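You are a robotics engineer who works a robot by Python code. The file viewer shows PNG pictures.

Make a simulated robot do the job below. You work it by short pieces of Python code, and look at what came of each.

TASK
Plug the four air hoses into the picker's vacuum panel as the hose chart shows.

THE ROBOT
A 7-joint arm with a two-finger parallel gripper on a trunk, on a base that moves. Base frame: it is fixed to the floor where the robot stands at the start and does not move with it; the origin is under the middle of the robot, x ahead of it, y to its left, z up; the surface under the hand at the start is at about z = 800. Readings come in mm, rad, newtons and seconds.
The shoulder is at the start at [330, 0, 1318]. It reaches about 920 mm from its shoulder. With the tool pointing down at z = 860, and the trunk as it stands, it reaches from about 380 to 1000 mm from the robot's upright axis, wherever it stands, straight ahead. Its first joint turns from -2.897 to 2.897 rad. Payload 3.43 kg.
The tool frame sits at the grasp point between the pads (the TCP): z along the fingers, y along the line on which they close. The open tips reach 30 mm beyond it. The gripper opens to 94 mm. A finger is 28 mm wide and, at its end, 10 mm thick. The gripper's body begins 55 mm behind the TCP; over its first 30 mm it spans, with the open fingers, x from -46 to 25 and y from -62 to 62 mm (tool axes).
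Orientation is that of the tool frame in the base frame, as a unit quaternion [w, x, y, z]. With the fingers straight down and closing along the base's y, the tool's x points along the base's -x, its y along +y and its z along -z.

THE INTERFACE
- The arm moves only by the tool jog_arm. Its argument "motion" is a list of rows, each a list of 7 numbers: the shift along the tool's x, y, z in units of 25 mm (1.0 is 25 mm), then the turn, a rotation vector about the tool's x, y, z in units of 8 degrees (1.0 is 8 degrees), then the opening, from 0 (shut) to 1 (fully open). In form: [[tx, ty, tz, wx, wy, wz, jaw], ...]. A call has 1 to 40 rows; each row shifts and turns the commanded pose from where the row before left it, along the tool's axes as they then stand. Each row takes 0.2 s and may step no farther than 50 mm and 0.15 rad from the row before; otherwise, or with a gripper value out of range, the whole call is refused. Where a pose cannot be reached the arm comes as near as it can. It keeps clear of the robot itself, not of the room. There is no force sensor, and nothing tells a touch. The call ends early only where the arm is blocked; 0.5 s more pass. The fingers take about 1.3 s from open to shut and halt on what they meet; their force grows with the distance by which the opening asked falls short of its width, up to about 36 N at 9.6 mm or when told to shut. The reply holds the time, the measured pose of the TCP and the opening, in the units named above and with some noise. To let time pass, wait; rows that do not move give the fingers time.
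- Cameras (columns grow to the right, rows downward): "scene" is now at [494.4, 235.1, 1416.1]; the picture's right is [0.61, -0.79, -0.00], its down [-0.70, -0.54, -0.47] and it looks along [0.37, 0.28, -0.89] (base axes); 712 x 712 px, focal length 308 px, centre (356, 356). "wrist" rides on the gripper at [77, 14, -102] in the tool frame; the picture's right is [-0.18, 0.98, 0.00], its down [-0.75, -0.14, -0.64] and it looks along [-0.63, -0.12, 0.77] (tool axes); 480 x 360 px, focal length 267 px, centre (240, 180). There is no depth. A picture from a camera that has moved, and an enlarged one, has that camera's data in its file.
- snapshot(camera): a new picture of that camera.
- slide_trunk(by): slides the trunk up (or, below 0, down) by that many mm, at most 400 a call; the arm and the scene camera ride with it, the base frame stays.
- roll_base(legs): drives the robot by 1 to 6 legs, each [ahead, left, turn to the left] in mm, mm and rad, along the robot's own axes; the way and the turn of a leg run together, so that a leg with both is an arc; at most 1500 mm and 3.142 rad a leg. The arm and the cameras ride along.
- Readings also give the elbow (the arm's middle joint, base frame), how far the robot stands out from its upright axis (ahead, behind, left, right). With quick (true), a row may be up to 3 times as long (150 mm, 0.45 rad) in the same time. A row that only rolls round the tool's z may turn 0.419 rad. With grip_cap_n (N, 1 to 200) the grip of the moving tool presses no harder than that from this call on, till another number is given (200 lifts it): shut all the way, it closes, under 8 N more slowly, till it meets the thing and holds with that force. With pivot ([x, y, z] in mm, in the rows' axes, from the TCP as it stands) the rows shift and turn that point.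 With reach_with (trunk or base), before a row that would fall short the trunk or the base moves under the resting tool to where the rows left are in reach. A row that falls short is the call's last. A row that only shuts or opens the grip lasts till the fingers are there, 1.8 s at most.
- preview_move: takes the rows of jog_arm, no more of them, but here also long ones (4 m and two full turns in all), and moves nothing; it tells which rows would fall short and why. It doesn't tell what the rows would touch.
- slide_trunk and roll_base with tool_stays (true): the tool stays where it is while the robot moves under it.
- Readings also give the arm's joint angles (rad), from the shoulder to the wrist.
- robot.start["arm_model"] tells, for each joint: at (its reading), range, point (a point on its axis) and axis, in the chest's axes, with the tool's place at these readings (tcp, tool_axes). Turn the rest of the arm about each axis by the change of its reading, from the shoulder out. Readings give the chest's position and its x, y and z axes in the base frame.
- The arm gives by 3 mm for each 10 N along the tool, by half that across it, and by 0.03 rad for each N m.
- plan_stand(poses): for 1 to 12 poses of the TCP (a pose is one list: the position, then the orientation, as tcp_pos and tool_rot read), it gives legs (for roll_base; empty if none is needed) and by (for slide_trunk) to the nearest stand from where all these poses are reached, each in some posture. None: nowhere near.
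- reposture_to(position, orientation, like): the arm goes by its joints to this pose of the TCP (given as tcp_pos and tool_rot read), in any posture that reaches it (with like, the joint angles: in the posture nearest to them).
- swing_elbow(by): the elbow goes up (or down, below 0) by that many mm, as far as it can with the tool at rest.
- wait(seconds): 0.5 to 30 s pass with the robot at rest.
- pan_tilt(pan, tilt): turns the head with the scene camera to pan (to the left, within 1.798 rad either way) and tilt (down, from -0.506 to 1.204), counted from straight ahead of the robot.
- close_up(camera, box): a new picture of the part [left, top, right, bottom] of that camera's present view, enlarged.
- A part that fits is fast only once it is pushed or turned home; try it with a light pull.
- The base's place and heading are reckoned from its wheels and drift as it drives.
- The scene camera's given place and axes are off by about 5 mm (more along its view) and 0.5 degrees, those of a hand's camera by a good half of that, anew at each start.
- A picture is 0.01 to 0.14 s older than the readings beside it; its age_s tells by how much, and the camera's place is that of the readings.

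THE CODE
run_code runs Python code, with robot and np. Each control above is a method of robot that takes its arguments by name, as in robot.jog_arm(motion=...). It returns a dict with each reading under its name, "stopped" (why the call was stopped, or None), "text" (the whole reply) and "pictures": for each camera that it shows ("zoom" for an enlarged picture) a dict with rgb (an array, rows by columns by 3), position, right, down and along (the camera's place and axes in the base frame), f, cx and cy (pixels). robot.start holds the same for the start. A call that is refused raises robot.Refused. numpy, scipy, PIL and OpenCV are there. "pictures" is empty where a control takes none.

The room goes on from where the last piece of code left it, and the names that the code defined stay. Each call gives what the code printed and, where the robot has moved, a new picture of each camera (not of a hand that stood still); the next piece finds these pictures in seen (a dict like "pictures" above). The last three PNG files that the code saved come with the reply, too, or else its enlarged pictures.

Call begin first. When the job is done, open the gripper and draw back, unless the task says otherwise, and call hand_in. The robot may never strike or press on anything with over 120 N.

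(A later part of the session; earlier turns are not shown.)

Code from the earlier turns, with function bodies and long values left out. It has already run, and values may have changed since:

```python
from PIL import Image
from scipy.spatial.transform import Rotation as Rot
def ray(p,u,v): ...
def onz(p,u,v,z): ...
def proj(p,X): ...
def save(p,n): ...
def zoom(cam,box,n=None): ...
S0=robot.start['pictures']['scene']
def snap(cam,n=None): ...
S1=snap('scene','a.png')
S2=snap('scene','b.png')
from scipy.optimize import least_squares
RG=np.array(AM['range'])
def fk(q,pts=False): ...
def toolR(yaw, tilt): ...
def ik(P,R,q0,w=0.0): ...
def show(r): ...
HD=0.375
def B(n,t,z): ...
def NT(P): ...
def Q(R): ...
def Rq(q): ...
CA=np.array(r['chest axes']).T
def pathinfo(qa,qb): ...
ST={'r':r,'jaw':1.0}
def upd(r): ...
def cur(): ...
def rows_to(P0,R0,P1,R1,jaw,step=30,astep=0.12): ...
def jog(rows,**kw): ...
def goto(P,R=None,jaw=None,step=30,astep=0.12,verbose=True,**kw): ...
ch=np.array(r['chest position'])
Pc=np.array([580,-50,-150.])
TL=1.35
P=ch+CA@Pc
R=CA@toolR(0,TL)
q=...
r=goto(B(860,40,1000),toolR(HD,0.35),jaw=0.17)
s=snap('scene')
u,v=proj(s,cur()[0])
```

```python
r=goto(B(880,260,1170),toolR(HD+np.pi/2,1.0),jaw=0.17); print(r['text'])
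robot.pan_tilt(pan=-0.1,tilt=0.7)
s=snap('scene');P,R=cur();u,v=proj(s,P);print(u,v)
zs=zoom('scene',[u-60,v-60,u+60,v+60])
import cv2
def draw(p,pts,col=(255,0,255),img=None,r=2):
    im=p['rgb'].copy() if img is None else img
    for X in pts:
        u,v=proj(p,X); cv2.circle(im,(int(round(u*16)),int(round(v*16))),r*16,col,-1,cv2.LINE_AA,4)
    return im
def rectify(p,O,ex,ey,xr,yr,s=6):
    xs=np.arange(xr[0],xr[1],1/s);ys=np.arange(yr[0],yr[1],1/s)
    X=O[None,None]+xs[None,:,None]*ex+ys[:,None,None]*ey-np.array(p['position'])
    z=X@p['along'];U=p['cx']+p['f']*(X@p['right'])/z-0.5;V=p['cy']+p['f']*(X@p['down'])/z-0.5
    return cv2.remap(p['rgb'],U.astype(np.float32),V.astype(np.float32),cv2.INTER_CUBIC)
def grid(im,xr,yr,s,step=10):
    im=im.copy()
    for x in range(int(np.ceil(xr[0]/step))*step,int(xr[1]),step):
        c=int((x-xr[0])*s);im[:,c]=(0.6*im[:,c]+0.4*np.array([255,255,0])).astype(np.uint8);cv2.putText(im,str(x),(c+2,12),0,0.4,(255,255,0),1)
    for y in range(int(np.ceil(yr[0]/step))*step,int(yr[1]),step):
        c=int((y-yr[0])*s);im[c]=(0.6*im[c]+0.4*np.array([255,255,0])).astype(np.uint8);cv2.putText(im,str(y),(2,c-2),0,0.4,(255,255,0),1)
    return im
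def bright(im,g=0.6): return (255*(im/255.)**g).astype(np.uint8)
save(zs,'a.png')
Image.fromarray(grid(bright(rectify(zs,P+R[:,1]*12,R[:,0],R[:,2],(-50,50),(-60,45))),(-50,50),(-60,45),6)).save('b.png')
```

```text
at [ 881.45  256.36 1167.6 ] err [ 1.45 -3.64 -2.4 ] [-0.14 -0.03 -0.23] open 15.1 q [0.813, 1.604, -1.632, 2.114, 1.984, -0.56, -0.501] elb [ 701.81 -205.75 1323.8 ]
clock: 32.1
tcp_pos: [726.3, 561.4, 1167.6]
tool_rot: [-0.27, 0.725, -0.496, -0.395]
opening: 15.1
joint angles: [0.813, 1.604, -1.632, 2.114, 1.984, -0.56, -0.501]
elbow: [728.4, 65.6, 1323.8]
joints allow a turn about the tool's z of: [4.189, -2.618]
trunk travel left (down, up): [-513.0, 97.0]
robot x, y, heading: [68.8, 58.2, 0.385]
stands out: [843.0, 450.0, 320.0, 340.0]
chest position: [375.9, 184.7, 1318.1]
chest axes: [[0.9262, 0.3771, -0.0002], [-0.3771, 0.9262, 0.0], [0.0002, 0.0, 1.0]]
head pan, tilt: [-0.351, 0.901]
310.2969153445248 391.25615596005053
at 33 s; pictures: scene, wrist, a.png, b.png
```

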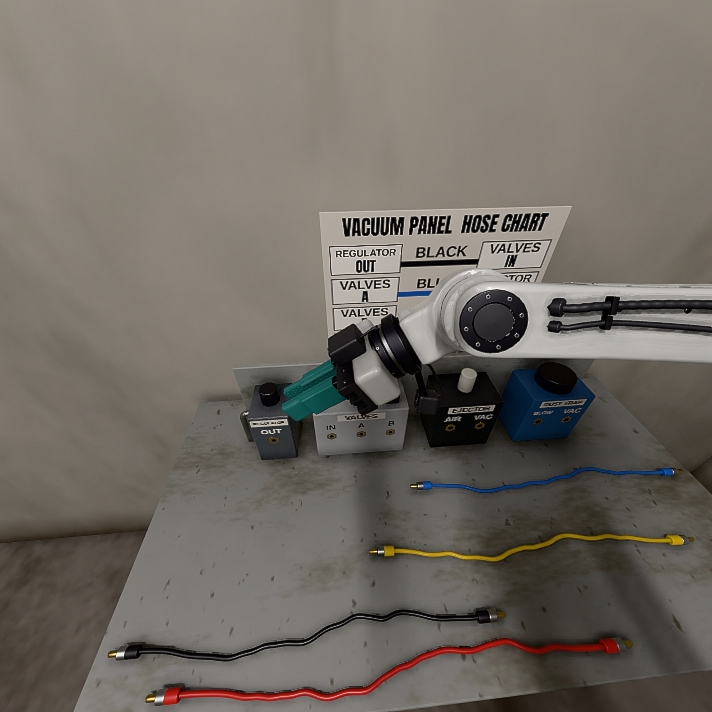

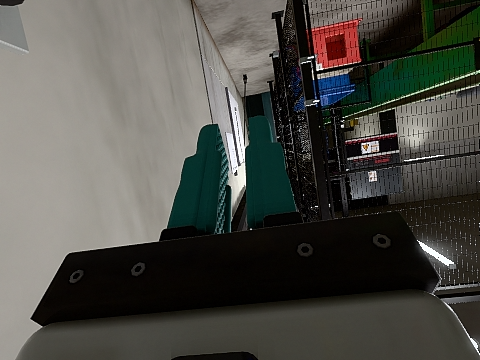

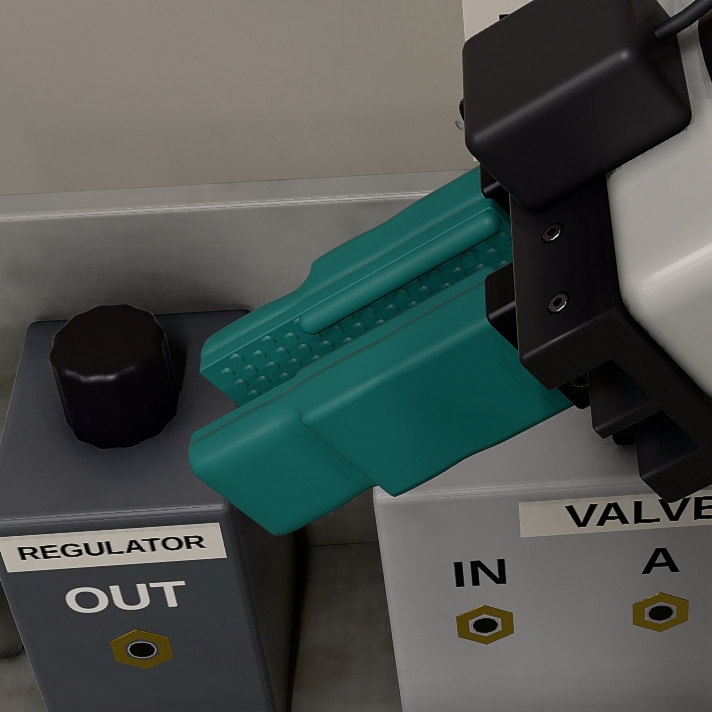

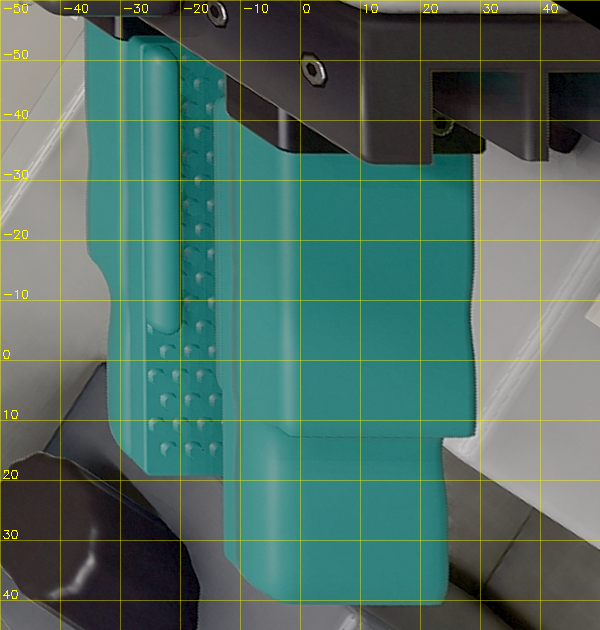

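```python
r=goto(B(880,170,1000),toolR(HD,0.45),jaw=1.0)
r=goto(B(930,170,930),toolR(HD,0.45),jaw=1.0)
for i in range(2):
    r=jog([[0,0,0,0,0,0,1.0]]); print(NT(cur()[0]))
for i in range(3):
    w=snap('wrist'); print(w['position'],np.round(w['along']*1e4),np.round(w['right']*1e4))
def tri(obs):
    A=np.zeros((3,3));b=np.zeros(3)
    for p,u,v in obs:
        o,d=ray(p,u,v);M=np.eye(3)-np.outer(d,d);A+=M;b+=M@o
    X=np.linalg.solve(A,b);return X,[np.round(proj(p,X)-[u,v],1) for p,u,v in obs]
X,res=tri([(S0,358.5,273.5),(S1,345,551.5),(S2,610,474),(s,361.5,434)]);print(NT(X),res)
u,v=proj(w,X);print(u,v)
zw=zoom('wrist',[u-40,v-30,u+40,v+30],'a.png')
```

```text
at [879.94 170.88 999.8 ] err [-0.06  0.88 -0.2 ] [-0.19 -0.26  0.22] open 93.6 q [0.686, 1.332, -1.95, 2.232, 0.691, -1.477, 1.682] elb [ 720.61 -163.18 1218.1 ]
at [928.44 171.24 931.  ] err [-1.56  1.24  1.  ] [ 0.14 -0.08  0.19] open 93.6 q [0.635, 1.255, -2.012, 1.972, 0.625, -1.299, 1.602] elb [ 720.25 -146.06 1185.3 ]
[928.48 171.33 931.5 ]
[928.33 171.5  930.6 ]
[688.7 471.4 990.4] [ 8811.  2269. -4149.] [-2120.  9738.   824.]
[688.7 471.4 990.4] [ 8811.  2269. -4149.] [-2120.  9738.   824.]
[688.7 471.4 990.4] [ 8811.  2269. -4149.] [-2120.  9738.   824.]
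[1024.    168.75  877.98] [array([0.2, 0.5]), array([-0.5, -2.7]), array([-6.3, -0.4]), array([ 2.7, -2.1])]
247.76362193583682 162.7735860146136
at 39 s; pictures: scene, wrist, a.png
```

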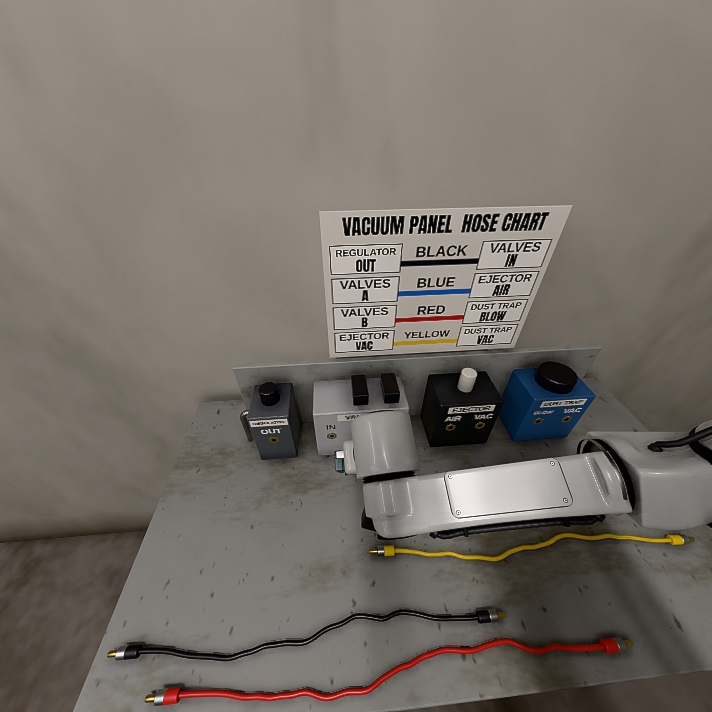

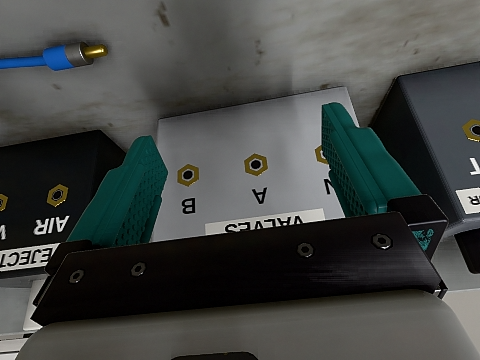

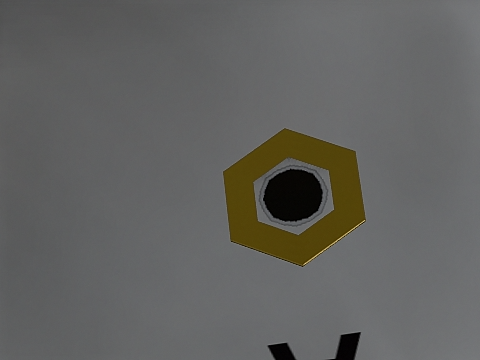

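```python
from scipy import ndimage as ndi
PORT0=dict(OUT=(1024,360,878),IN=(1024,218,878),A=(1024,163,878),B=(1024,108,878),AIR=(1024,-30,878),EVAC=(1024,-85,878),BLOW=(1024,-235,878),TVAC=(1024,-290,878))
for k,(u,v) in dict(OUT=(273.5,439.5),IN=(331.5,436),A=(361.5,434),B=(390.5,431.5),AIR=(450,427),EVAC=(480,425),BLOW=(538,421),TVAC=(566,419)).items():
    o,d=ray(s,u,v);o=NT(o);d=NT(d);X=o+d*(1024-o[0])/d[0];print(k,X);PORT0[k]=X
PORT={k:B(v[0],v[1]+5,v[2]) for k,v in PORT0.items()}
def detect_hex(p,Xg,dbg=None):
    im=p['rgb'].astype(float);Rr,G,Bb=im[...,0],im[...,1],im[...,2]
    m=(Rr>Bb*1.5+4)&(G>Bb*1.3+3)&(G>0.62*Rr)&(G<1.0*Rr)&(Rr>22)
    m=ndi.binary_opening(m,iterations=1);m=ndi.binary_closing(m,iterations=2)
    lab,n=ndi.label(m);best=None;g=proj(p,Xg)
    dist=(Xg-p['position'])@p['along'];exp=(p['f']/dist)**2*260
    for i in range(1,n+1):
        c=lab==i
        if c.sum()<exp*0.2: continue
        f=ndi.binary_fill_holes(c)
        if f.sum()<c.sum()*1.2 or f[0].any() or f[-1].any() or f[:,0].any() or f[:,-1].any(): continue
        vv,uu=np.nonzero(f)
        hull=cv2.contourArea(cv2.convexHull(np.c_[uu,vv].astype(np.int32)))
        if f.sum()<0.97*hull: continue
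        D=np.array(p['along'])[None]+np.outer((uu+0.5-p['cx'])/p['f'],p['right'])+np.outer((vv+0.5-p['cy'])/p['f'],p['down'])
        nn=B(1,0,0);t=((Xg-p['position'])@nn)/(D@nn);W=t**3;Xs=p['position']+D*t[:,None]
        Xc=(Xs*W[:,None]).sum(0)/W.sum()
        area=(W/p['f']**2).sum()/abs((Xg-p['position'])@nn)
        uv=proj(p,Xc);e=np.linalg.norm(uv-g)
        if best is None or e<best[0]: best=(e,uv,area,Xc)
    return best
OBS=[]
def inview(p,X,m=25):
    if (X-p['position'])@p['along']<20: return False
    u,v=proj(p,X);return m<u<480-m and m<v<250
def campose(p): return np.array(p['position'],float),np.array([p['right'],p['down'],p['along']],float).T
def collect(names=None):
    w=snap('wrist');out=[]
    for k,X in PORT.items():
        if names and k not in names: continue
        if not inview(w,X): continue
        u,v=proj(w,X);u=np.clip(u,48,432);v=np.clip(v,36,324)
        z=zoom('wrist',[u-48,v-36,u+48,v+36]);b=detect_hex(z,X)
        if b is None: continue
        z2={a:c for a,c in z.items() if a!='rgb'}
        OBS.append((k,z2,b[1],len(VIEWS)));out.append((k,round(b[2]),np.round(NT(b[3]),1).tolist()))
    VIEWS.append(ST['r']);print(out)
VIEWS=[]
collect()
for (n,t,z,y,tl) in [(900,260,960,0,0.5),(940,340,930,10,0.3),(900,100,1000,25,0.35),(900,230,1000,-25,0.35),(940,130,900,0,0.7),(900,-20,960,0,0.4),(940,-60,930,0,0.3)]:
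    goto(B(n,t,z),toolR(HD+np.radians(y),tl),verbose=False);collect()
```

```text
OUT [1024.    367.62  874.66]
IN [1024.    241.45  871.75]
A [1024.    174.66  870.92]
B [1024.    109.3   872.22]
AIR [1024.    -27.41  872.56]
EVAC [1024.    -97.97  871.72]
BLOW [1024.   -237.26  870.56]
TVAC [1024.   -305.82  870.25]
[('A', 348, [1024.0, 175.7, 881.1]), ('B', 350, [1024.0, 113.3, 881.4]), ('AIR', 352, [1024.0, -17.6, 882.1])]
[('IN', 347, [1024.0, 240.5, 880.8]), ('A', 350, [1024.0, 178.0, 881.0])]
[('OUT', 342, [1024.0, 365.3, 882.9]), ('A', 338, [1024.0, 185.4, 883.4])]
[('IN', 342, [1024.0, 234.1, 882.8]), ('A', 348, [1024.0, 171.8, 883.2]), ('B', 350, [1024.0, 109.4, 883.5]), ('AIR', 355, [1024.0, -21.4, 884.0])]
[('IN', 351, [1024.0, 240.6, 882.4]), ('A', 353, [1024.0, 178.0, 882.4]), ('B', 351, [1024.0, 115.3, 882.5]), ('BLOW', 329, [1024.0, -281.3, 882.9]), ('TVAC', 329, [1024.0, -281.3, 882.9])]
[('A', 342, [1024.0, 172.6, 878.0]), ('B', 344, [1024.0, 110.4, 878.3]), ('AIR', 355, [1024.0, -20.8, 879.0])]
[('AIR', 356, [1024.0, -24.5, 880.1]), ('EVAC', 358, [1024.0, -90.3, 880.4]), ('BLOW', 346, [1024.0, -223.1, 880.9])]
[('AIR', 352, [1024.0, -26.9, 879.5]), ('EVAC', 355, [1024.0, -92.5, 879.7]), ('BLOW', 346, [1024.0, -224.9, 880.3])]
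at 50 s; pictures: scene, wrist, 102_zoom.png, 103_zoom.png, 104_zoom.png
```

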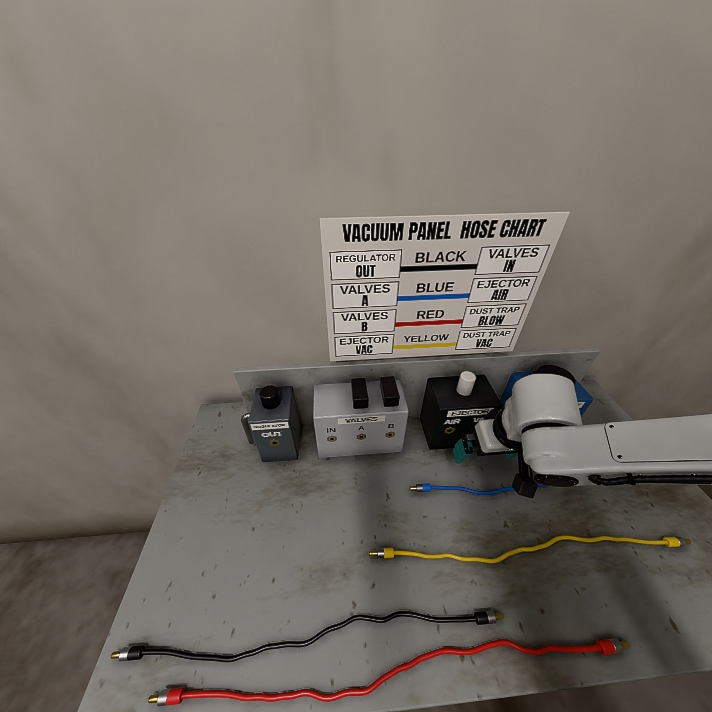

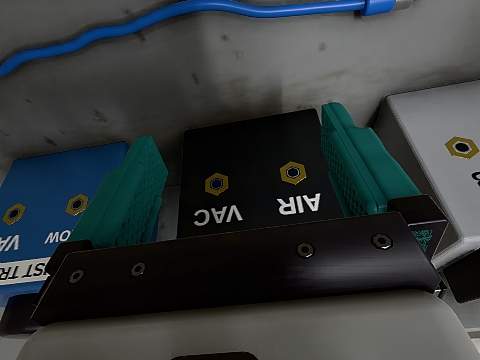

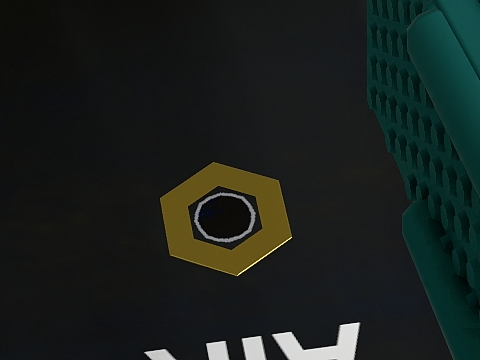

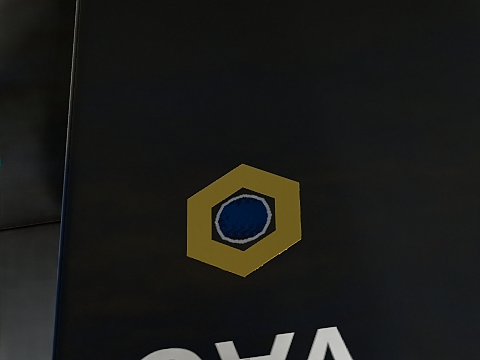

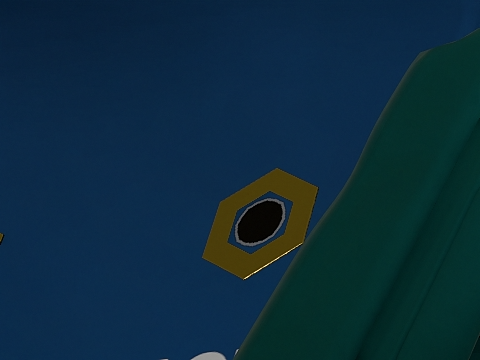

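```python
OBS=[o for o in OBS if not (o[3]==4 and o[0]=='BLOW')]
PORT['BLOW']=B(1024,-224,880);PORT['TVAC']=B(1024,-290,880)
for (n,t,z,y,tl) in [(900,-180,990,-15,0.35),(940,-260,930,0,0.3),(900,-300,960,25,0.5),(930,-230,900,0,0.6),(880,-50,1030,0,0.2),(900,300,980,0,0.3),(950,365,930,0,0.25),(920,380,930,-25,0.5),(950,210,930,0,0.25)]:
    goto(B(n,t,z),toolR(HD+np.radians(y),tl),verbose=False);collect()
names=list(PORT)
def corr(p,d):
    o,Rc=campose(p);U,_,Vt=np.linalg.svd(Rc);Rc=U@Vt
    o2=o+Rc@d[:3];R2=Rc@Rot.from_rotvec(d[3:6]/1000).as_matrix()
    q=dict(p);q.update(position=o2,right=R2[:,0],down=R2[:,1],along=R2[:,2]);return q
def ba(OBS,sp=0.4,sa=1.0):
    nv=max(o[3] for o in OBS)+1
    def f(x):
        d=x[:6];Xs=x[6:30].reshape(8,3);dv=x[30:].reshape(nv,6);res=[]
        for k,p,uv,vi in OBS:
            res.append((proj(corr(p,d+dv[vi]),Xs[names.index(k)])-uv)/1.0)
        return np.r_[np.concatenate(res),d[:3]/3,d[3:]/5,(dv[:,:3]/sp).ravel(),(dv[:,3:]/sa).ravel()]
    x0=np.r_[np.zeros(6),np.concatenate([PORT[k] for k in names]),np.zeros(nv*6)]
    s=least_squares(f,x0,x_scale=1.0);C=np.linalg.inv(s.jac.T@s.jac)
    return s,C
sol,C=ba(OBS);x=sol.x
print('delta',x[:6],np.sqrt(np.diag(C))[:6],'cost',sol.cost,len(OBS))
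for i,k in enumerate(names): print(k,NT(x[6+3*i:9+3*i]),np.sqrt(np.diag(C))[6+3*i:9+3*i])
print(x[30:].reshape(-1,6))
```

```text
[('AIR', 360, [1024.0, -29.7, 879.4]), ('EVAC', 362, [1024.0, -95.9, 879.6]), ('BLOW', 354, [1024.0, -229.5, 880.0]), ('TVAC', 352, [1024.0, -295.9, 880.2])]
[('BLOW', 346, [1024.0, -230.8, 880.4]), ('TVAC', 350, [1024.0, -296.6, 880.7])]
[('AIR', 360, [1024.0, -33.3, 878.8]), ('EVAC', 360, [1024.0, -33.5, 878.7]), ('BLOW', 348, [1024.0, -232.8, 879.6]), ('TVAC', 349, [1024.0, -299.2, 879.8])]
[('EVAC', 350, [1024.0, -98.3, 876.5]), ('BLOW', 345, [1024.0, -230.8, 877.4]), ('TVAC', 346, [1024.0, -296.7, 877.8])]
[('A', 357, [1024.0, 167.5, 881.5]), ('B', 352, [1024.0, 104.7, 881.8]), ('AIR', 361, [1024.0, -27.3, 882.2]), ('EVAC', 364, [1024.0, -93.3, 882.6]), ('TVAC', 348, [1024.0, -293.2, 883.4])]
[('OUT', 335, [1024.0, 362.8, 882.5]), ('IN', 348, [1024.0, 243.8, 883.0])]
[('OUT', 336, [1024.0, 366.2, 883.9]), ('A', 334, [1024.0, 187.9, 884.4])]
[('OUT', 349, [1024.0, 366.9, 879.3]), ('IN', 346, [1024.0, 247.0, 879.7]), ('A', 346, [1024.0, 247.0, 879.7]), ('EVAC', 378, [1024.0, -76.5, 880.9])]
[('IN', 344, [1024.0, 239.1, 880.4]), ('A', 347, [1024.0, 177.2, 880.4])]
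delta [-20.3   18.4   -8.91 -17.77  15.33  12.01] [0.78 1.07 0.71 1.46 1.09 0.7 ] cost 13519.911412939038 52
OUT [1015.9   344.67  911.1 ] [0.78 0.67 1.14]
IN [1020.06  223.29  908.14] [0.6  0.69 1.13]
A [1043.41  160.08  892.7 ] [0.57 0.69 1.11]
B [1037.14   92.8   895.5 ] [0.57 0.71 1.12]
AIR [1037.55  -44.77  895.12] [0.57 0.69 1.17]
EVAC [1006.71 -109.83  914.76] [0.56 0.71 1.14]
BLOW [1033.53 -250.51  898.64] [0.62 0.72 1.11]
TVAC [1034.64 -319.71  897.21] [0.71 0.72 1.11]
[[  1.85  -0.83   0.2    1.42   3.91  -0.71]
 [  1.46   0.79   2.43  -0.47   5.69   2.06]
 [ -0.27  -1.39   3.67   1.9    3.51  -1.35]
 [ -0.3   -2.64  -8.73   7.33   1.34  -2.96]
 [  3.05   0.77   1.83  -2.21   4.7    2.31]
 [  2.31  -0.6    4.43   1.04   7.03  -3.1 ]
 [ -3.34   0.96  -0.64  -0.45  -0.25  -2.93]
 [ -1.8    0.67  -0.35  -0.88   1.06  -4.07]
 [  4.09  -0.71   1.94  -6.99  -7.29  -1.28]
 [ -1.23   0.27  -0.12  -0.38  -1.88   0.25]
 [ -3.56  -2.44  10.34   5.21 -10.49  -4.8 ]
 [  1.54   4.07 -13.2    0.04   9.76  19.71]
 [ -1.38  -2.83  -0.32   2.79  -4.94   1.21]
 [ -1.05  -1.23  -3.47   2.33  -1.82  -1.23]
 [ -2.67  -1.07   7.58   1.58   7.25  -4.97]
 [ -2.24   6.52  -6.89 -12.35 -22.44   3.77]
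 [  3.2    0.03   1.15  -0.62   5.49  -1.44]]
at 65 s; pictures: scene, wrist, 156_zoom.png, 157_zoom.png, 158_zoom.png
```

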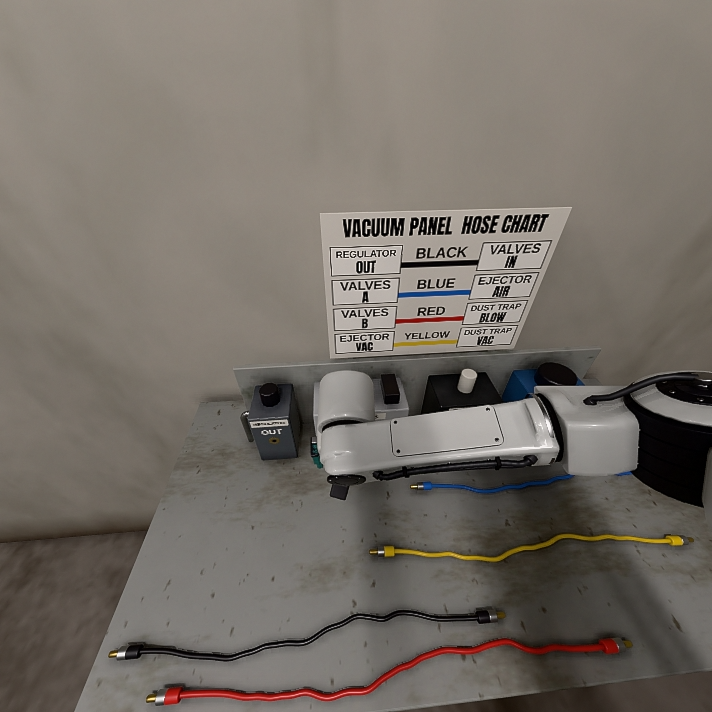

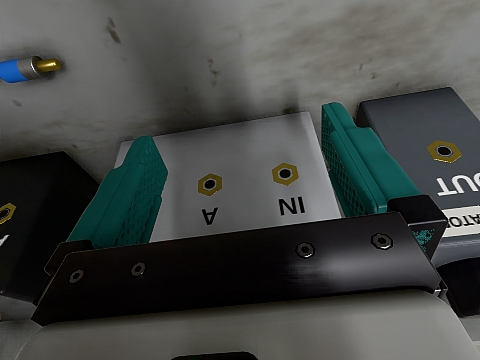

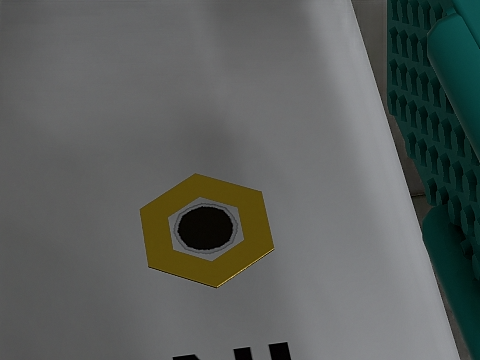

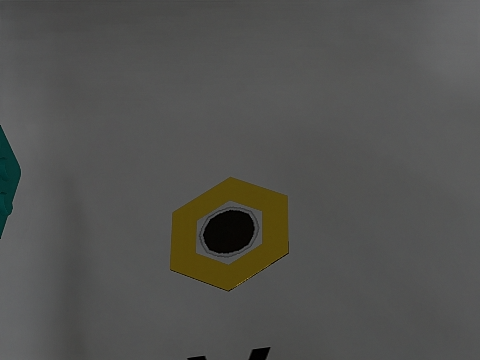

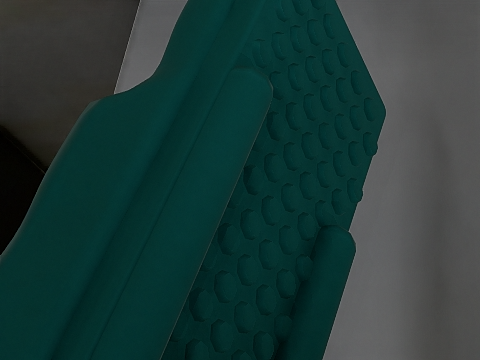

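```python
def planehit(p,uv,n0):
    o,d=ray(p,*uv);o=NT(o);d=NT(d);return o+d*(n0-o[0])/d[0]
OBS=[o for o in OBS if abs(planehit(o[1],o[2],1024)[1]-NT(PORT[o[0]])[1])<30]
for sp,sa in [(0.4,1.0),(1.0,3.0)]:
    sol,C=ba(OBS,sp,sa);x=sol.x
    print('delta',x[:6],np.sqrt(np.diag(C))[:6],'cost',sol.cost,len(OBS),'rms px',np.sqrt(np.mean(sol.fun[:2*len(OBS)]**2)))
    for i,k in enumerate(names): print(k,NT(x[6+3*i:9+3*i]),np.sqrt(np.diag(C))[6+3*i:9+3*i])
    print(x[30:].reshape(-1,6))
```

```text
delta [ 1.15 -1.32 -2.85 -0.86 -1.    6.75] [0.78 1.08 0.7  1.5  1.09 0.71] cost 36.484977919348076 50 rms px 0.3755720016983916
OUT [1032.03  366.39  875.73] [0.84 0.68 1.19]
IN [1031.15  241.43  875.68] [0.61 0.7  1.15]
A [1030.69  176.41  875.68] [0.58 0.7  1.1 ]
B [1030.07  111.35  875.88] [0.58 0.72 1.12]
AIR [1028.82  -24.66  876.12] [0.57 0.7  1.17]
EVAC [1028.92  -92.71  875.73] [0.57 0.74 1.16]
BLOW [1027.8  -229.75  875.99] [0.62 0.73 1.12]
TVAC [1027.56 -297.95  875.91] [0.7  0.73 1.11]
[[-0.23 -0.48  0.13  0.78 -0.21  0.18]
 [ 0.46  0.11  0.04 -0.2   0.83  0.03]
 [-0.95 -0.43  0.22  0.63 -1.32  0.08]
 [-0.03 -0.24  0.07  0.32 -0.16  0.49]
 [ 0.1  -0.11 -0.25 -0.2  -0.02 -0.66]
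 [ 0.76  0.1  -0.21 -0.19  1.04 -0.52]
 [-0.51  0.1  -0.12 -0.21 -1.11 -0.11]
 [ 0.18  0.3   0.16 -0.43  0.44 -0.02]
 [-0.05  0.15  0.03 -0.31  0.05 -0.15]
 [-0.66 -0.49  0.07  0.71 -0.98 -0.01]
 [-0.    0.01  0.27  0.01 -0.44 -0.27]
 [ 0.06  0.44 -0.41 -0.58  0.19  0.36]
 [ 0.48 -0.25  0.55  0.52  1.27  0.38]
 [-0.15  0.04 -0.28 -0.02 -0.29  0.14]
 [-0.26 -0.5  -0.4   0.66 -0.86  0.02]
 [ 0.44  0.42  0.09 -0.37  0.98  0.46]
 [ 0.38  0.81 -0.01 -1.16  0.56 -0.14]]
delta [ 0.6  -0.75 -2.45 -0.38 -0.98  6.05] [1.44 1.82 1.43 2.84 2.09 1.63] cost 7.974207141871531 50 rms px 0.12132652219135956
OUT [1032.59  365.53  875.63] [1.71 1.32 2.04]
IN [1031.35  240.78  875.92] [1.32 1.4  1.99]
A [1030.94  175.81  875.92] [1.23 1.45 1.93]
B [1030.41  110.8   876.07] [1.19 1.47 1.94]
AIR [1029.38  -25.26  876.25] [1.21 1.48 2.02]
EVAC [1029.25  -93.28  876.1 ] [1.25 1.51 2.01]
BLOW [1028.37 -230.41  876.27] [1.33 1.52 1.97]
TVAC [1028.15 -298.59  876.21] [1.52 1.5  1.99]
[[-0.24 -0.5   0.36  1.18 -0.18  0.49]
 [ 0.44  0.06 -0.07 -0.15  1.07  0.05]
 [-1.22 -0.53  0.57  1.15 -2.07  0.03]
 [-0.02 -0.3  -0.12  0.59 -0.44  1.24]
 [ 0.29 -0.11 -0.34 -0.48  0.25 -1.06]
 [ 0.78 -0.01 -0.25 -0.02  1.49 -0.4 ]
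 [-0.4   0.11 -0.11 -0.35 -1.42 -0.2 ]
 [ 0.19  0.34  0.14 -0.69  0.58  0.06]
 [ 0.06  0.27  0.13 -0.77  0.49 -0.17]
 [-0.6  -0.33  0.21  0.73 -1.28  0.26]
 [-0.05  0.03  0.3  -0.03 -0.77 -0.45]
 [ 0.08  0.46 -0.66 -0.83  0.25  1.2 ]
 [ 0.42 -0.17  0.57  0.49  1.74  0.63]
 [-0.24  0.04 -0.56  0.08 -0.69  0.75]
 [-0.29 -0.57 -0.48  1.05 -1.43 -0.14]
 [ 0.48  0.39  0.09 -0.5   1.29  0.71]
 [ 0.36  0.73 -0.06 -1.59  0.77 -0.83]]
at 65 s; pictures: none, as the robot has not moved
```

```python
sol,C=ba(OBS,0.6,1.3);x=sol.x;DEL=x[:6].copy()
PORT={k:x[6+3*i:9+3*i].copy() for i,k in enumerate(names)}
HD=0.3684
for k in names: print(k,NT(PORT[k]))
NF=np.mean([NT(PORT[k])[0] for k in names]);print(NF,DEL)
for nm,(u,v) in dict(valveTop=(314.4,239),sol=(360.8,231),portA=(358.5,273.5),bottom=(321,286),ejTop=(437.5,265),trapTop=(543,287),regTop=(258.3,227)).items():
    print(nm,planehit(S0,(u,v),NF))
def W(n=None): return corr(snap('wrist',n),DEL)
def WZ(X,half=40,n=None):
    w=W();u,v=proj(w,X);u=np.clip(u,half,480-half);v=np.clip(v,0.75*half,360-0.75*half)
    return corr(zoom('wrist',[round(u-half),round(v-0.75*half),round(u-half)+2*half,round(v-0.75*half)+1.5*half],n),DEL)
w=W();print('pin',NT(onz(w,58,66,808)),'rear',NT(onz(w,0,72,808)))
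TILT=np.radians(15)
goto(B(900,150,1000),toolR(HD,TILT),verbose=False)
r=goto(B(900,60,960),toolR(HD+np.pi/2,TILT));print(r['text'])
```

```text
OUT [1029.77  372.86  875.62]
IN [1029.54  247.99  875.73]
A [1029.51  182.97  875.72]
B [1029.35  117.93  875.9 ]
AIR [1029.08  -18.11  876.11]
EVAC [1029.52  -86.14  875.82]
BLOW [1029.42 -223.25  876.01]
TVAC [1029.6  -291.45  875.96]
1029.4732947682828 [ 0.87 -1.23 -2.78 -0.83 -0.85  6.61]
valveTop [1029.47  277.27  947.4 ]
sol [1029.47  174.04  992.9 ]
portA [1029.47  177.88  872.15]
bottom [1029.47  278.47  795.28]
ejTop [1029.47   10.9   947.9 ]
trapTop [1029.47 -195.28  948.99]
regTop [1029.47  408.81  947.58]
pin [936.86  84.85 808.  ] rear [932.38  38.42 808.  ]
at [900.43  56.96 960.9 ] err [ 0.43 -3.04  0.9 ] [-0.14  0.02 -0.24] open 93.6 q [0.867, 1.599, -2.035, 1.967, 1.543, -0.899, -0.489] elb [ 687.89 -219.56 1312.7 ]
clock: 69.1
tcp_pos: [819.5, 377.4, 960.9]
tool_rot: [-0.073, 0.817, -0.563, -0.107]
opening: 93.6
joint angles: [0.867, 1.599, -2.035, 1.967, 1.543, -0.899, -0.489]
elbow: [720.8, 42.9, 1312.7]
joints allow a turn about the tool's z of: [3.491, -2.443]
trunk travel left (down, up): [-515.0, 95.0]
robot x, y, heading: [68.8, 58.2, 0.385]
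stands out: [875.0, 450.0, 320.0, 341.0]
chest position: [376.1, 185.4, 1318.7]
chest axes: [[0.9262, 0.3772, -0.0002], [-0.3772, 0.9262, 0.0], [0.0002, 0.0, 1.0]]
head pan, tilt: [-0.099, 0.702]
at 69 s; pictures: scene, wrist
```

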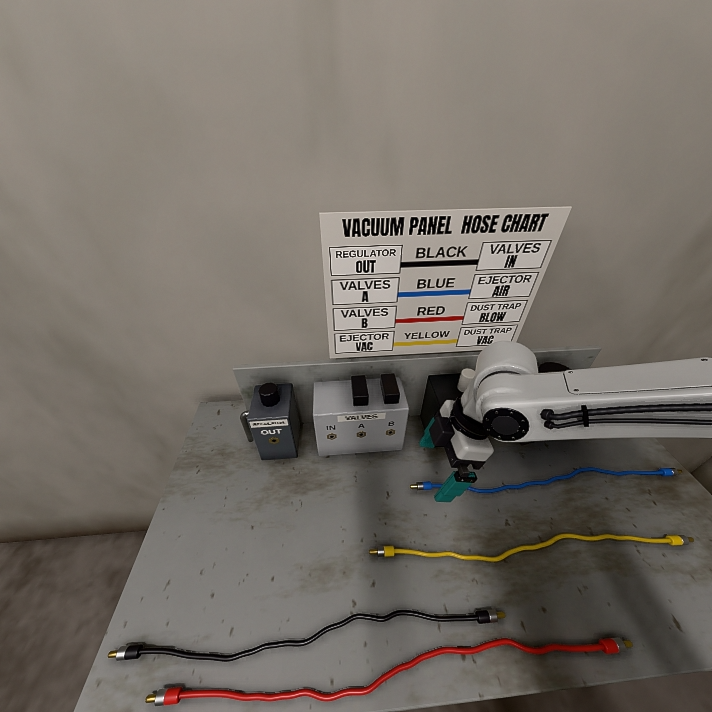

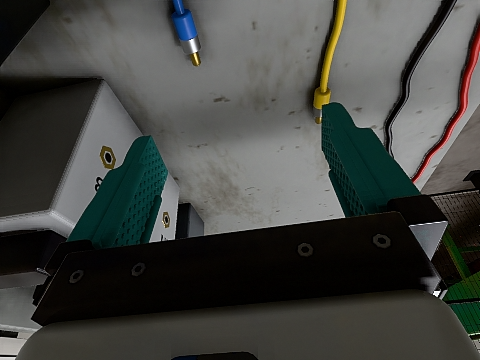

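```python
TILT=np.radians(22)
w=W();Xp=onz(w,189,42,808);print(NT(Xp))
PV=[]
for i,(dn,dt,z,y,tl) in enumerate([(-10,-5,880,90,5),(0,-10,870,90,30),(-20,0,880,40,10)]):
    n,t,_=NT(Xp)
    goto(B(n+dn,t+dt,z),toolR(HD+np.radians(y),np.radians(tl)),jaw=0.6)
    PV.append(WZ(Xp,56,'abc'[i]+'.png'))
```

```text
[935.51  66.76 808.  ]
at [923.62  62.9  881.3 ] err [-1.89  1.14  1.3 ] [-0.28 -0.09  0.18] open 56.6 q [0.682, 1.494, -2.171, 1.754, 1.398, -0.925, -0.422] elb [ 725.73 -165.67 1272.5 ]
at [936.24  55.89 870.4 ] err [ 0.73 -0.87  0.4 ] [ 0.11 -0.07 -0.29] open 56.6 q [0.864, 1.318, -1.991, 1.6, 1.744, -0.81, -0.96] elb [ 675.83 -206.65 1210.4 ]
at [916.86  66.48 880.4 ] err [ 1.35 -0.28  0.4 ] [ 0.11  0.21 -0.03] open 56.6 q [0.796, 1.403, -2.14, 1.864, 1.105, -0.942, 0.583] elb [ 696.27 -195.89 1239.8 ]
at 74 s; pictures: scene, wrist, a.png, b.png, c.png
```

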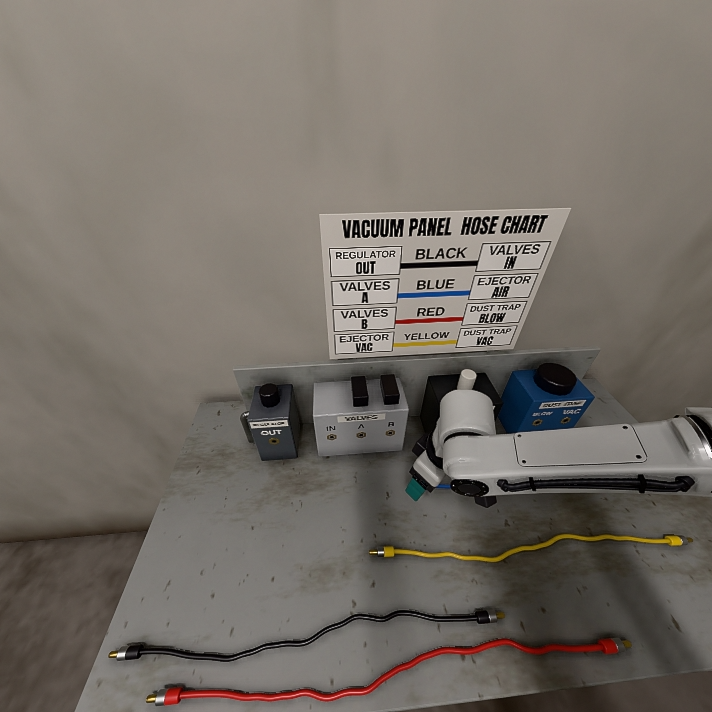

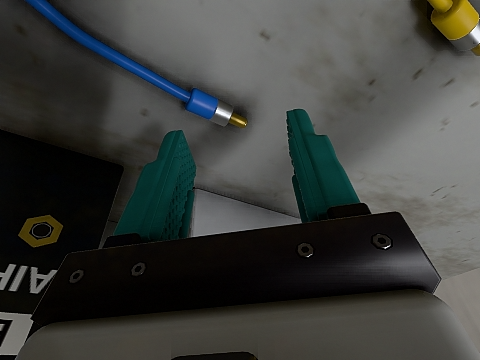

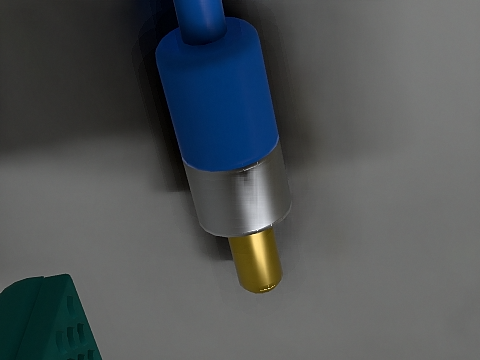

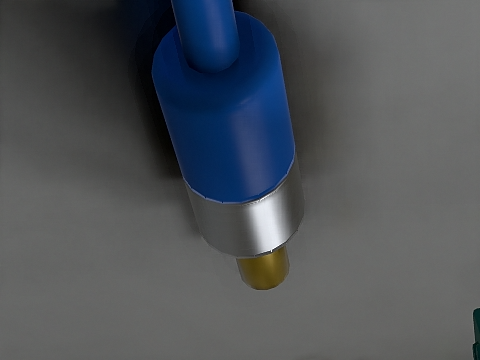

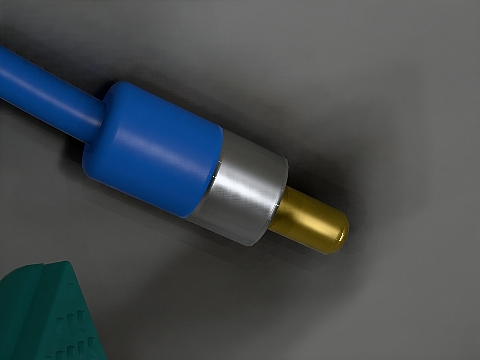

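```python
from scipy.spatial import ConvexHull
def projN(p,X):
    d=X-p['position'];z=d@p['along']
    return np.stack([p['cx']+p['f']*(d@p['right'])/z,p['cy']+p['f']*(d@p['down'])/z],-1)
def rings(F,a,prof,n=40):
    e1=np.cross(a,[0,0,1.]);e1/=np.linalg.norm(e1);e2=np.cross(a,e1)
    th=np.linspace(0,2*np.pi,n,endpoint=False);c=np.outer(np.cos(th),e1)+np.outer(np.sin(th),e2)
    return np.concatenate([F+a*s+r*c for s,r in prof])
def parts(D):
    Rb,Rc,Rp,Lb,Lc,Lp,fb,fp=D
    ang=np.linspace(0,np.pi/2,4)
    body=[(-Lc,Rb)]+[(-Lb+fb-fb*np.sin(t),Rb-fb+fb*np.cos(t)) for t in ang]
    col=[(-Lc,Rc),(0,Rc)]
    pin=[(0,Rp)]+[(Lp-fp+fp*np.sin(t),Rp-fp+fp*np.cos(t)) for t in ang]
    return [body,col,pin]
def hulls(p,F,a,D):
    out=[]
    for pr in parts(D):
        x=projN(p,rings(F,a,pr));h=ConvexHull(x);out.append((x[h.vertices],h.equations))
    return out
def sd(eq,x): return (x@eq[:,:2].T+eq[:,2]).max(1)
def axis(yaw,pit): return np.array([np.cos(yaw)*np.cos(pit),np.sin(yaw)*np.cos(pit),np.sin(pit)])
def tealmask(p):
    im=p['rgb'].astype(float);r,g,b=im[...,0],im[...,1],im[...,2]
    m=(g>r*1.5+5)&(g>0.85*b)&(b>0.6*g)
    return ndi.binary_dilation(ndi.binary_opening(m,iterations=2),iterations=4)
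def edgepts(p,F,a,D,rng_=8,ds=4):
    if 'feat' not in p:
        p['feat']=cv2.GaussianBlur((255*(p['rgb']/255.)**0.6).astype(np.float32),(0,0),1.0);p['teal']=tealmask(p)
    im=p['feat'];H=hulls(p,F,a,D);out=[]
    hx=projN(p,rings(F,a,[(-D[3],4.6),(-D[3]-25,6)]));he=ConvexHull(hx).equations
    for k,(V,eq) in enumerate(H):
        Vc=np.r_[V,V[:1]];L=np.r_[0,np.cumsum(np.linalg.norm(np.diff(Vc,axis=0),axis=1))];ss=np.arange(0,L[-1],ds)
        x=np.c_[np.interp(ss,L,Vc[:,0]),np.interp(ss,L,Vc[:,1])]
        nr=eq[(x@eq[:,:2].T+eq[:,2]).argmax(1),:2]
        ok=(x[:,0]>rng_+2)&(x[:,0]<im.shape[1]-rng_-2)&(x[:,1]>rng_+2)&(x[:,1]<im.shape[0]-rng_-2)&(sd(he,x)>2)
        for j in range(k): ok&=sd(H[j][1],x)>3
        x=x[ok];nr=nr[ok]
        if not len(x): out.append(x);continue
        t=np.arange(-rng_,rng_+0.01,0.25);S=x[:,None]+nr[:,None]*t[None,:,None]-0.5
        c=np.stack([ndi.map_coordinates(im[...,i],[S[...,1],S[...,0]],order=1) for i in range(3)],-1)
        g=np.linalg.norm(c[:,4:]-c[:,:-4],axis=-1);tt=t[2:-2]
        j=(g*np.exp(-0.5*(tt/rng_)**2)).argmax(1);gm=g[np.arange(len(j)),j];e=x+nr*tt[j][:,None]
        ok=(gm>3)&(j>0)&(j<len(tt)-1)&~p['teal'][e[:,1].astype(int),e[:,0].astype(int)]
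        out.append(e[ok])
    return out
def overlay(p,F,a,D,E=None,extra=(),sc=2):
    im=cv2.resize(bright(p['rgb'],0.7),None,fx=sc,fy=sc,interpolation=cv2.INTER_CUBIC)
    for V,eq in hulls(p,F,a,D): cv2.polylines(im,[((V*sc-0.5)*16).astype(np.int32)],True,(255,0,255),1,cv2.LINE_AA,4)
    for e in (E or []):
        for u,v in e: cv2.circle(im,(int(u*sc),int(v*sc)),1,(0,255,0),-1)
    for V in extra: cv2.polylines(im,[((V*sc-0.5)*16).astype(np.int32)],True,(0,255,255),1,cv2.LINE_AA,4)
    return im
tip,_=tri([(PV[0],261,283),(PV[1],265,271),(PV[2],340,238)]);rear,res=tri([(PV[0],205,32),(PV[1],212,52),(PV[2],100,128)])
print(NT(tip),NT(rear),res,np.linalg.norm(tip-rear))
a=(tip-rear);yaw=np.arctan2(a[1],a[0]);a=axis(yaw,0)
x=np.r_[tip-15*a,yaw,0, 9,8.7,4,36,13,15,2.5,1.5, np.zeros(9)]
def unpack(x,i): return x[:3]+x[13+3*i:16+3*i],axis(x[3],x[4]),x[5:13]
for rg in [16,12,8,5,3,3]:
    E=[edgepts(p,*unpack(x,i),rg) for i,p in enumerate(PV)]
    def f(x):
        res=[]
        for i,p in enumerate(PV):
            for (V,eq),e in zip(hulls(p,*unpack(x,i)),E[i]):
                if len(e): res.append(sd(eq,e))
        return np.r_[np.concatenate(res),x[13:]/0.4,(x[11:13]-[2.5,1.5])]
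    so=least_squares(f,x,loss='soft_l1',f_scale=0.7,x_scale=np.r_[1,1,1,.02,.02,np.ones(17)]);x=so.x
print(NT(x[:3]),np.degrees(x[3]-HD),np.degrees(x[4]),x[5:13],x[13:],np.median(abs(so.fun)))
for i,p in enumerate(PV): Image.fromarray(overlay(p,*unpack(x,i),E[i])).save('abc'[i]+'.png')
```

```text
[935.9   85.77 810.39] [934.56  41.47 810.55] [array([0.9, 3. ]), array([-3.6,  3.6]), array([-2.2, -5.3])] 44.312692674908355
[935.34  70.89 810.95] 88.49358060982516 0.03495451550830778 [ 7.86  7.84  3.87 32.54 11.78 14.36  0.06  0.95] [ 0.19  0.12 -0.36 -0.21 -1.26  0.08  0.01  0.2   0.17] 0.26495512596076765
at 74 s; pictures: a.png, b.png, c.png
```

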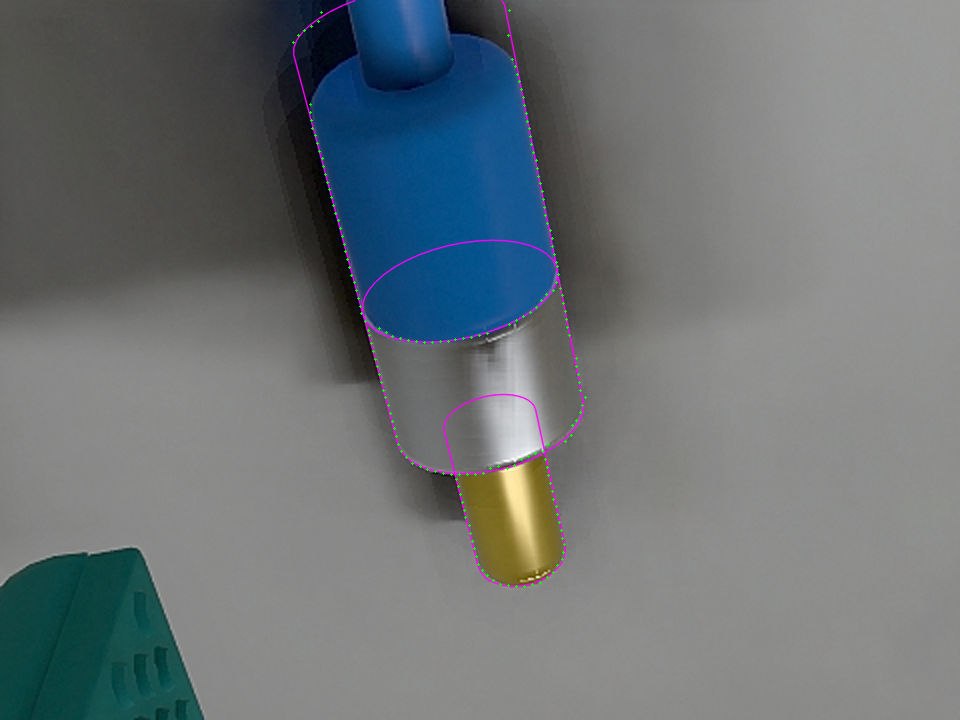

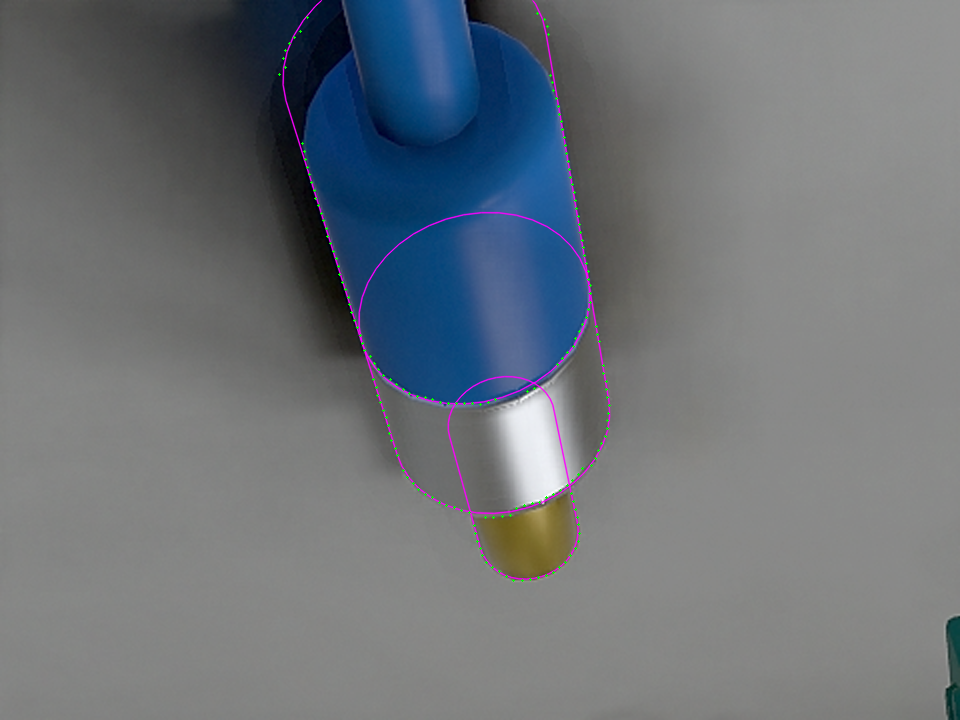

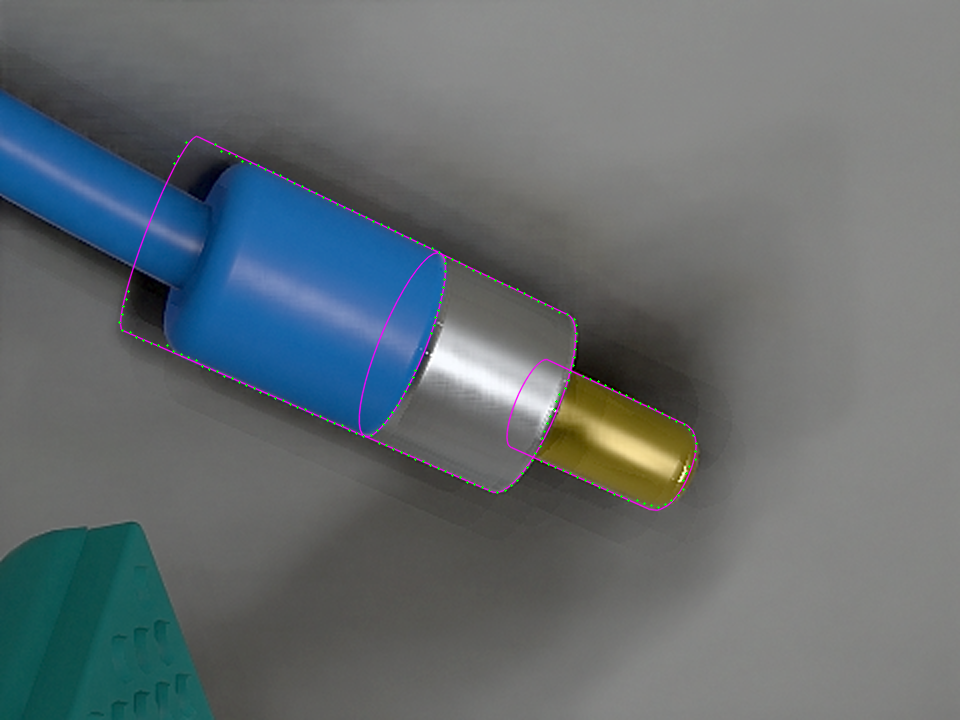

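```python
x[8]=29.5;x[11]=2.5;x[12]=1.2
for rg in [6,5,3,3]:
    E=[edgepts(p,*unpack(x,i),rg) for i,p in enumerate(PV)]
    def f(x):
        res=[]
        for i,p in enumerate(PV):
            for (V,eq),e in zip(hulls(p,*unpack(x,i)),E[i]):
                if len(e): res.append(sd(eq,e))
        return np.r_[np.concatenate(res),x[13:]/0.6,(x[11:13]-[2.5,1.5]),(x[5]-7.96)*300]
    so=least_squares(f,x,loss='soft_l1',f_scale=0.7,x_scale=np.r_[1,1,1,.02,.02,np.ones(17)]);x=so.x
print(NT(x[:3]),np.degrees(x[3]-HD),np.degrees(x[4]),x[5:13],x[13:],np.median(abs(so.fun)))
Image.fromarray(np.concatenate([overlay(p,*unpack(x,i),E[i],sc=1) for i,p in enumerate(PV)],1)).save('a.png')
DIM=x[5:13].copy();FB=x[:3].copy();YB=x[3]
# hex areas with the calibrated camera
for k in ['B','AIR']:
    z=WZ(PORT[k],48);b=detect_hex(z,PORT[k]);print(k,None if b is None else (b[2],NT(b[3])))
```

```text
[935.74  71.71 809.44] 88.5016379083444 0.011179152882084367 [ 7.96  7.93  3.9  30.01 11.93 14.51  2.46  0.99] [ 0.02  0.18 -0.48 -0.76 -0.35  0.13  0.63  0.11  0.21] 0.26886997509745925
B None
AIR (np.float64(376.25702403893257), array([1029.08,  -17.79,  876.56]))
at 74 s; pictures: a.png
```

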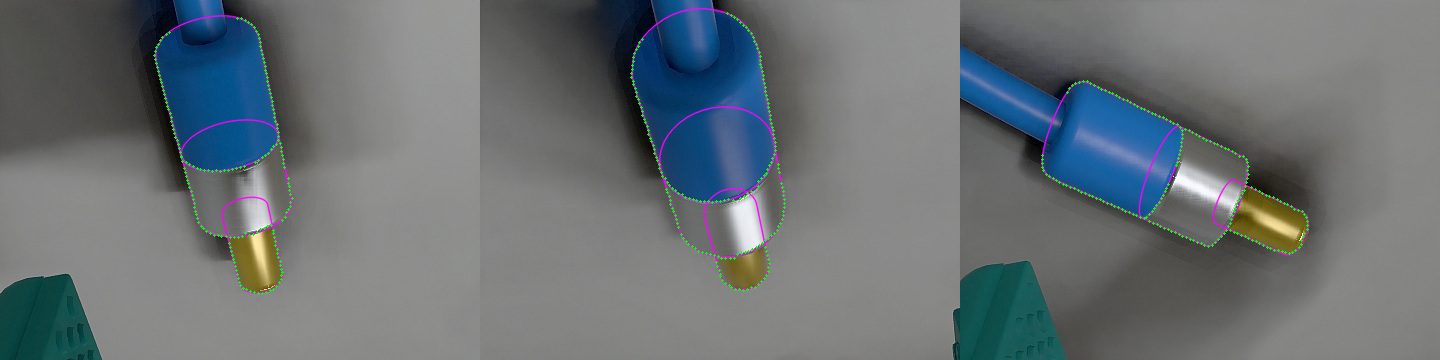

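```python
def fitplug(ps,F,yaw,pit,prior=None,rgs=(14,10,6,4,3),dbg=None):
    x=np.r_[F,yaw,pit];x0=x.copy()
    for rg in rgs:
        E=[edgepts(p,x[:3],axis(x[3],x[4]),DIM,rg) for p in ps]
        def f(x):
            res=[]
            for p,Ei in zip(ps,E):
                for (V,eq),e in zip(hulls(p,x[:3],axis(x[3],x[4]),DIM),Ei):
                    if len(e): res.append(sd(eq,e))
            r_=np.concatenate(res);c=0.7*max(1,rg/4)
            r_=np.sign(r_)*c*np.sqrt(np.log1p((r_/c)**2))
            return np.r_[r_,prior(x) if prior else [],(x[:3]-x0[:3])/10,(x[3:]-x0[3:])/0.2]
        so=least_squares(f,x,x_scale=[1,1,1,.02,.02]);x=so.x
    n=sum(len(e) for Ei in E for e in Ei);med=np.median(abs(so.fun[:n]))
    if dbg: Image.fromarray(overlay(ps[0],x[:3],axis(x[3],x[4]),DIM,E[0])).save(dbg)
    return x,med,[len(e) for e in E[0]]
ZP=809.4
def tableprior(x): return np.array([(x[2]-ZP)*3,x[4]*200])
def grasp_pose(F,yaw,dz=0):
    P=F-axis(yaw,0)*28.2;P=np.array([P[0],P[1],835.0+dz]);return P,toolR(yaw,TILT)
def fine(P,R,tol=0.7,n=3,**kw):
    for i in range(n):
        goto(P,R,verbose=False,**kw)
        P1,R1=cur()
        if np.linalg.norm(P1-P)<tol and Rot.from_matrix(R1@R.T).magnitude()<0.006: break
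    print('at',NT(P1),'err',NT(P1-P),np.degrees(Rot.from_matrix(R1@R.T).as_rotvec()),'open',ST['r']['opening'],'q',ST['r']['joint angles'])
def lookplug(F,yaw,dbg='a.png',half=56):
    z=WZ(F-8*axis(yaw,0),half)
    x,med,ns=fitplug([z],F,yaw,0,tableprior,dbg=dbg)
    print('plug',NT(x[:3]),'yaw',round(np.degrees(x[3]-HD),1),'pit',round(np.degrees(x[4]),1),'med',round(med,2),ns)
    return x[:3],x[3]
goto(*grasp_pose(FB,YB,45),jaw=0.45)
fine(*grasp_pose(FB,YB,22),step=15)
F,yw=lookplug(FB,YB)
```

```text
at [934.72  43.61 879.9 ] err [-0.28  0.1  -0.1 ] [ 0.15 -0.28  0.33] open 42.6 q [0.824, 1.426, -2.096, 1.674, 1.644, -0.768, -0.77] elb [ 691.83 -204.35 1252.2 ]
at [934.38  44.39 856.1 ] err [-0.62  0.87 -0.9 ] [ 0.13 -0.24  0.08] open 42.6 q [0.812, 1.377, -2.107, 1.621, 1.625, -0.759, -0.792]
plug [934.3   71.35 808.95] yaw 88.5 pit 0.0 med 0.28 [94, 44, 24]
at 78 s; pictures: scene, wrist, a.png
```

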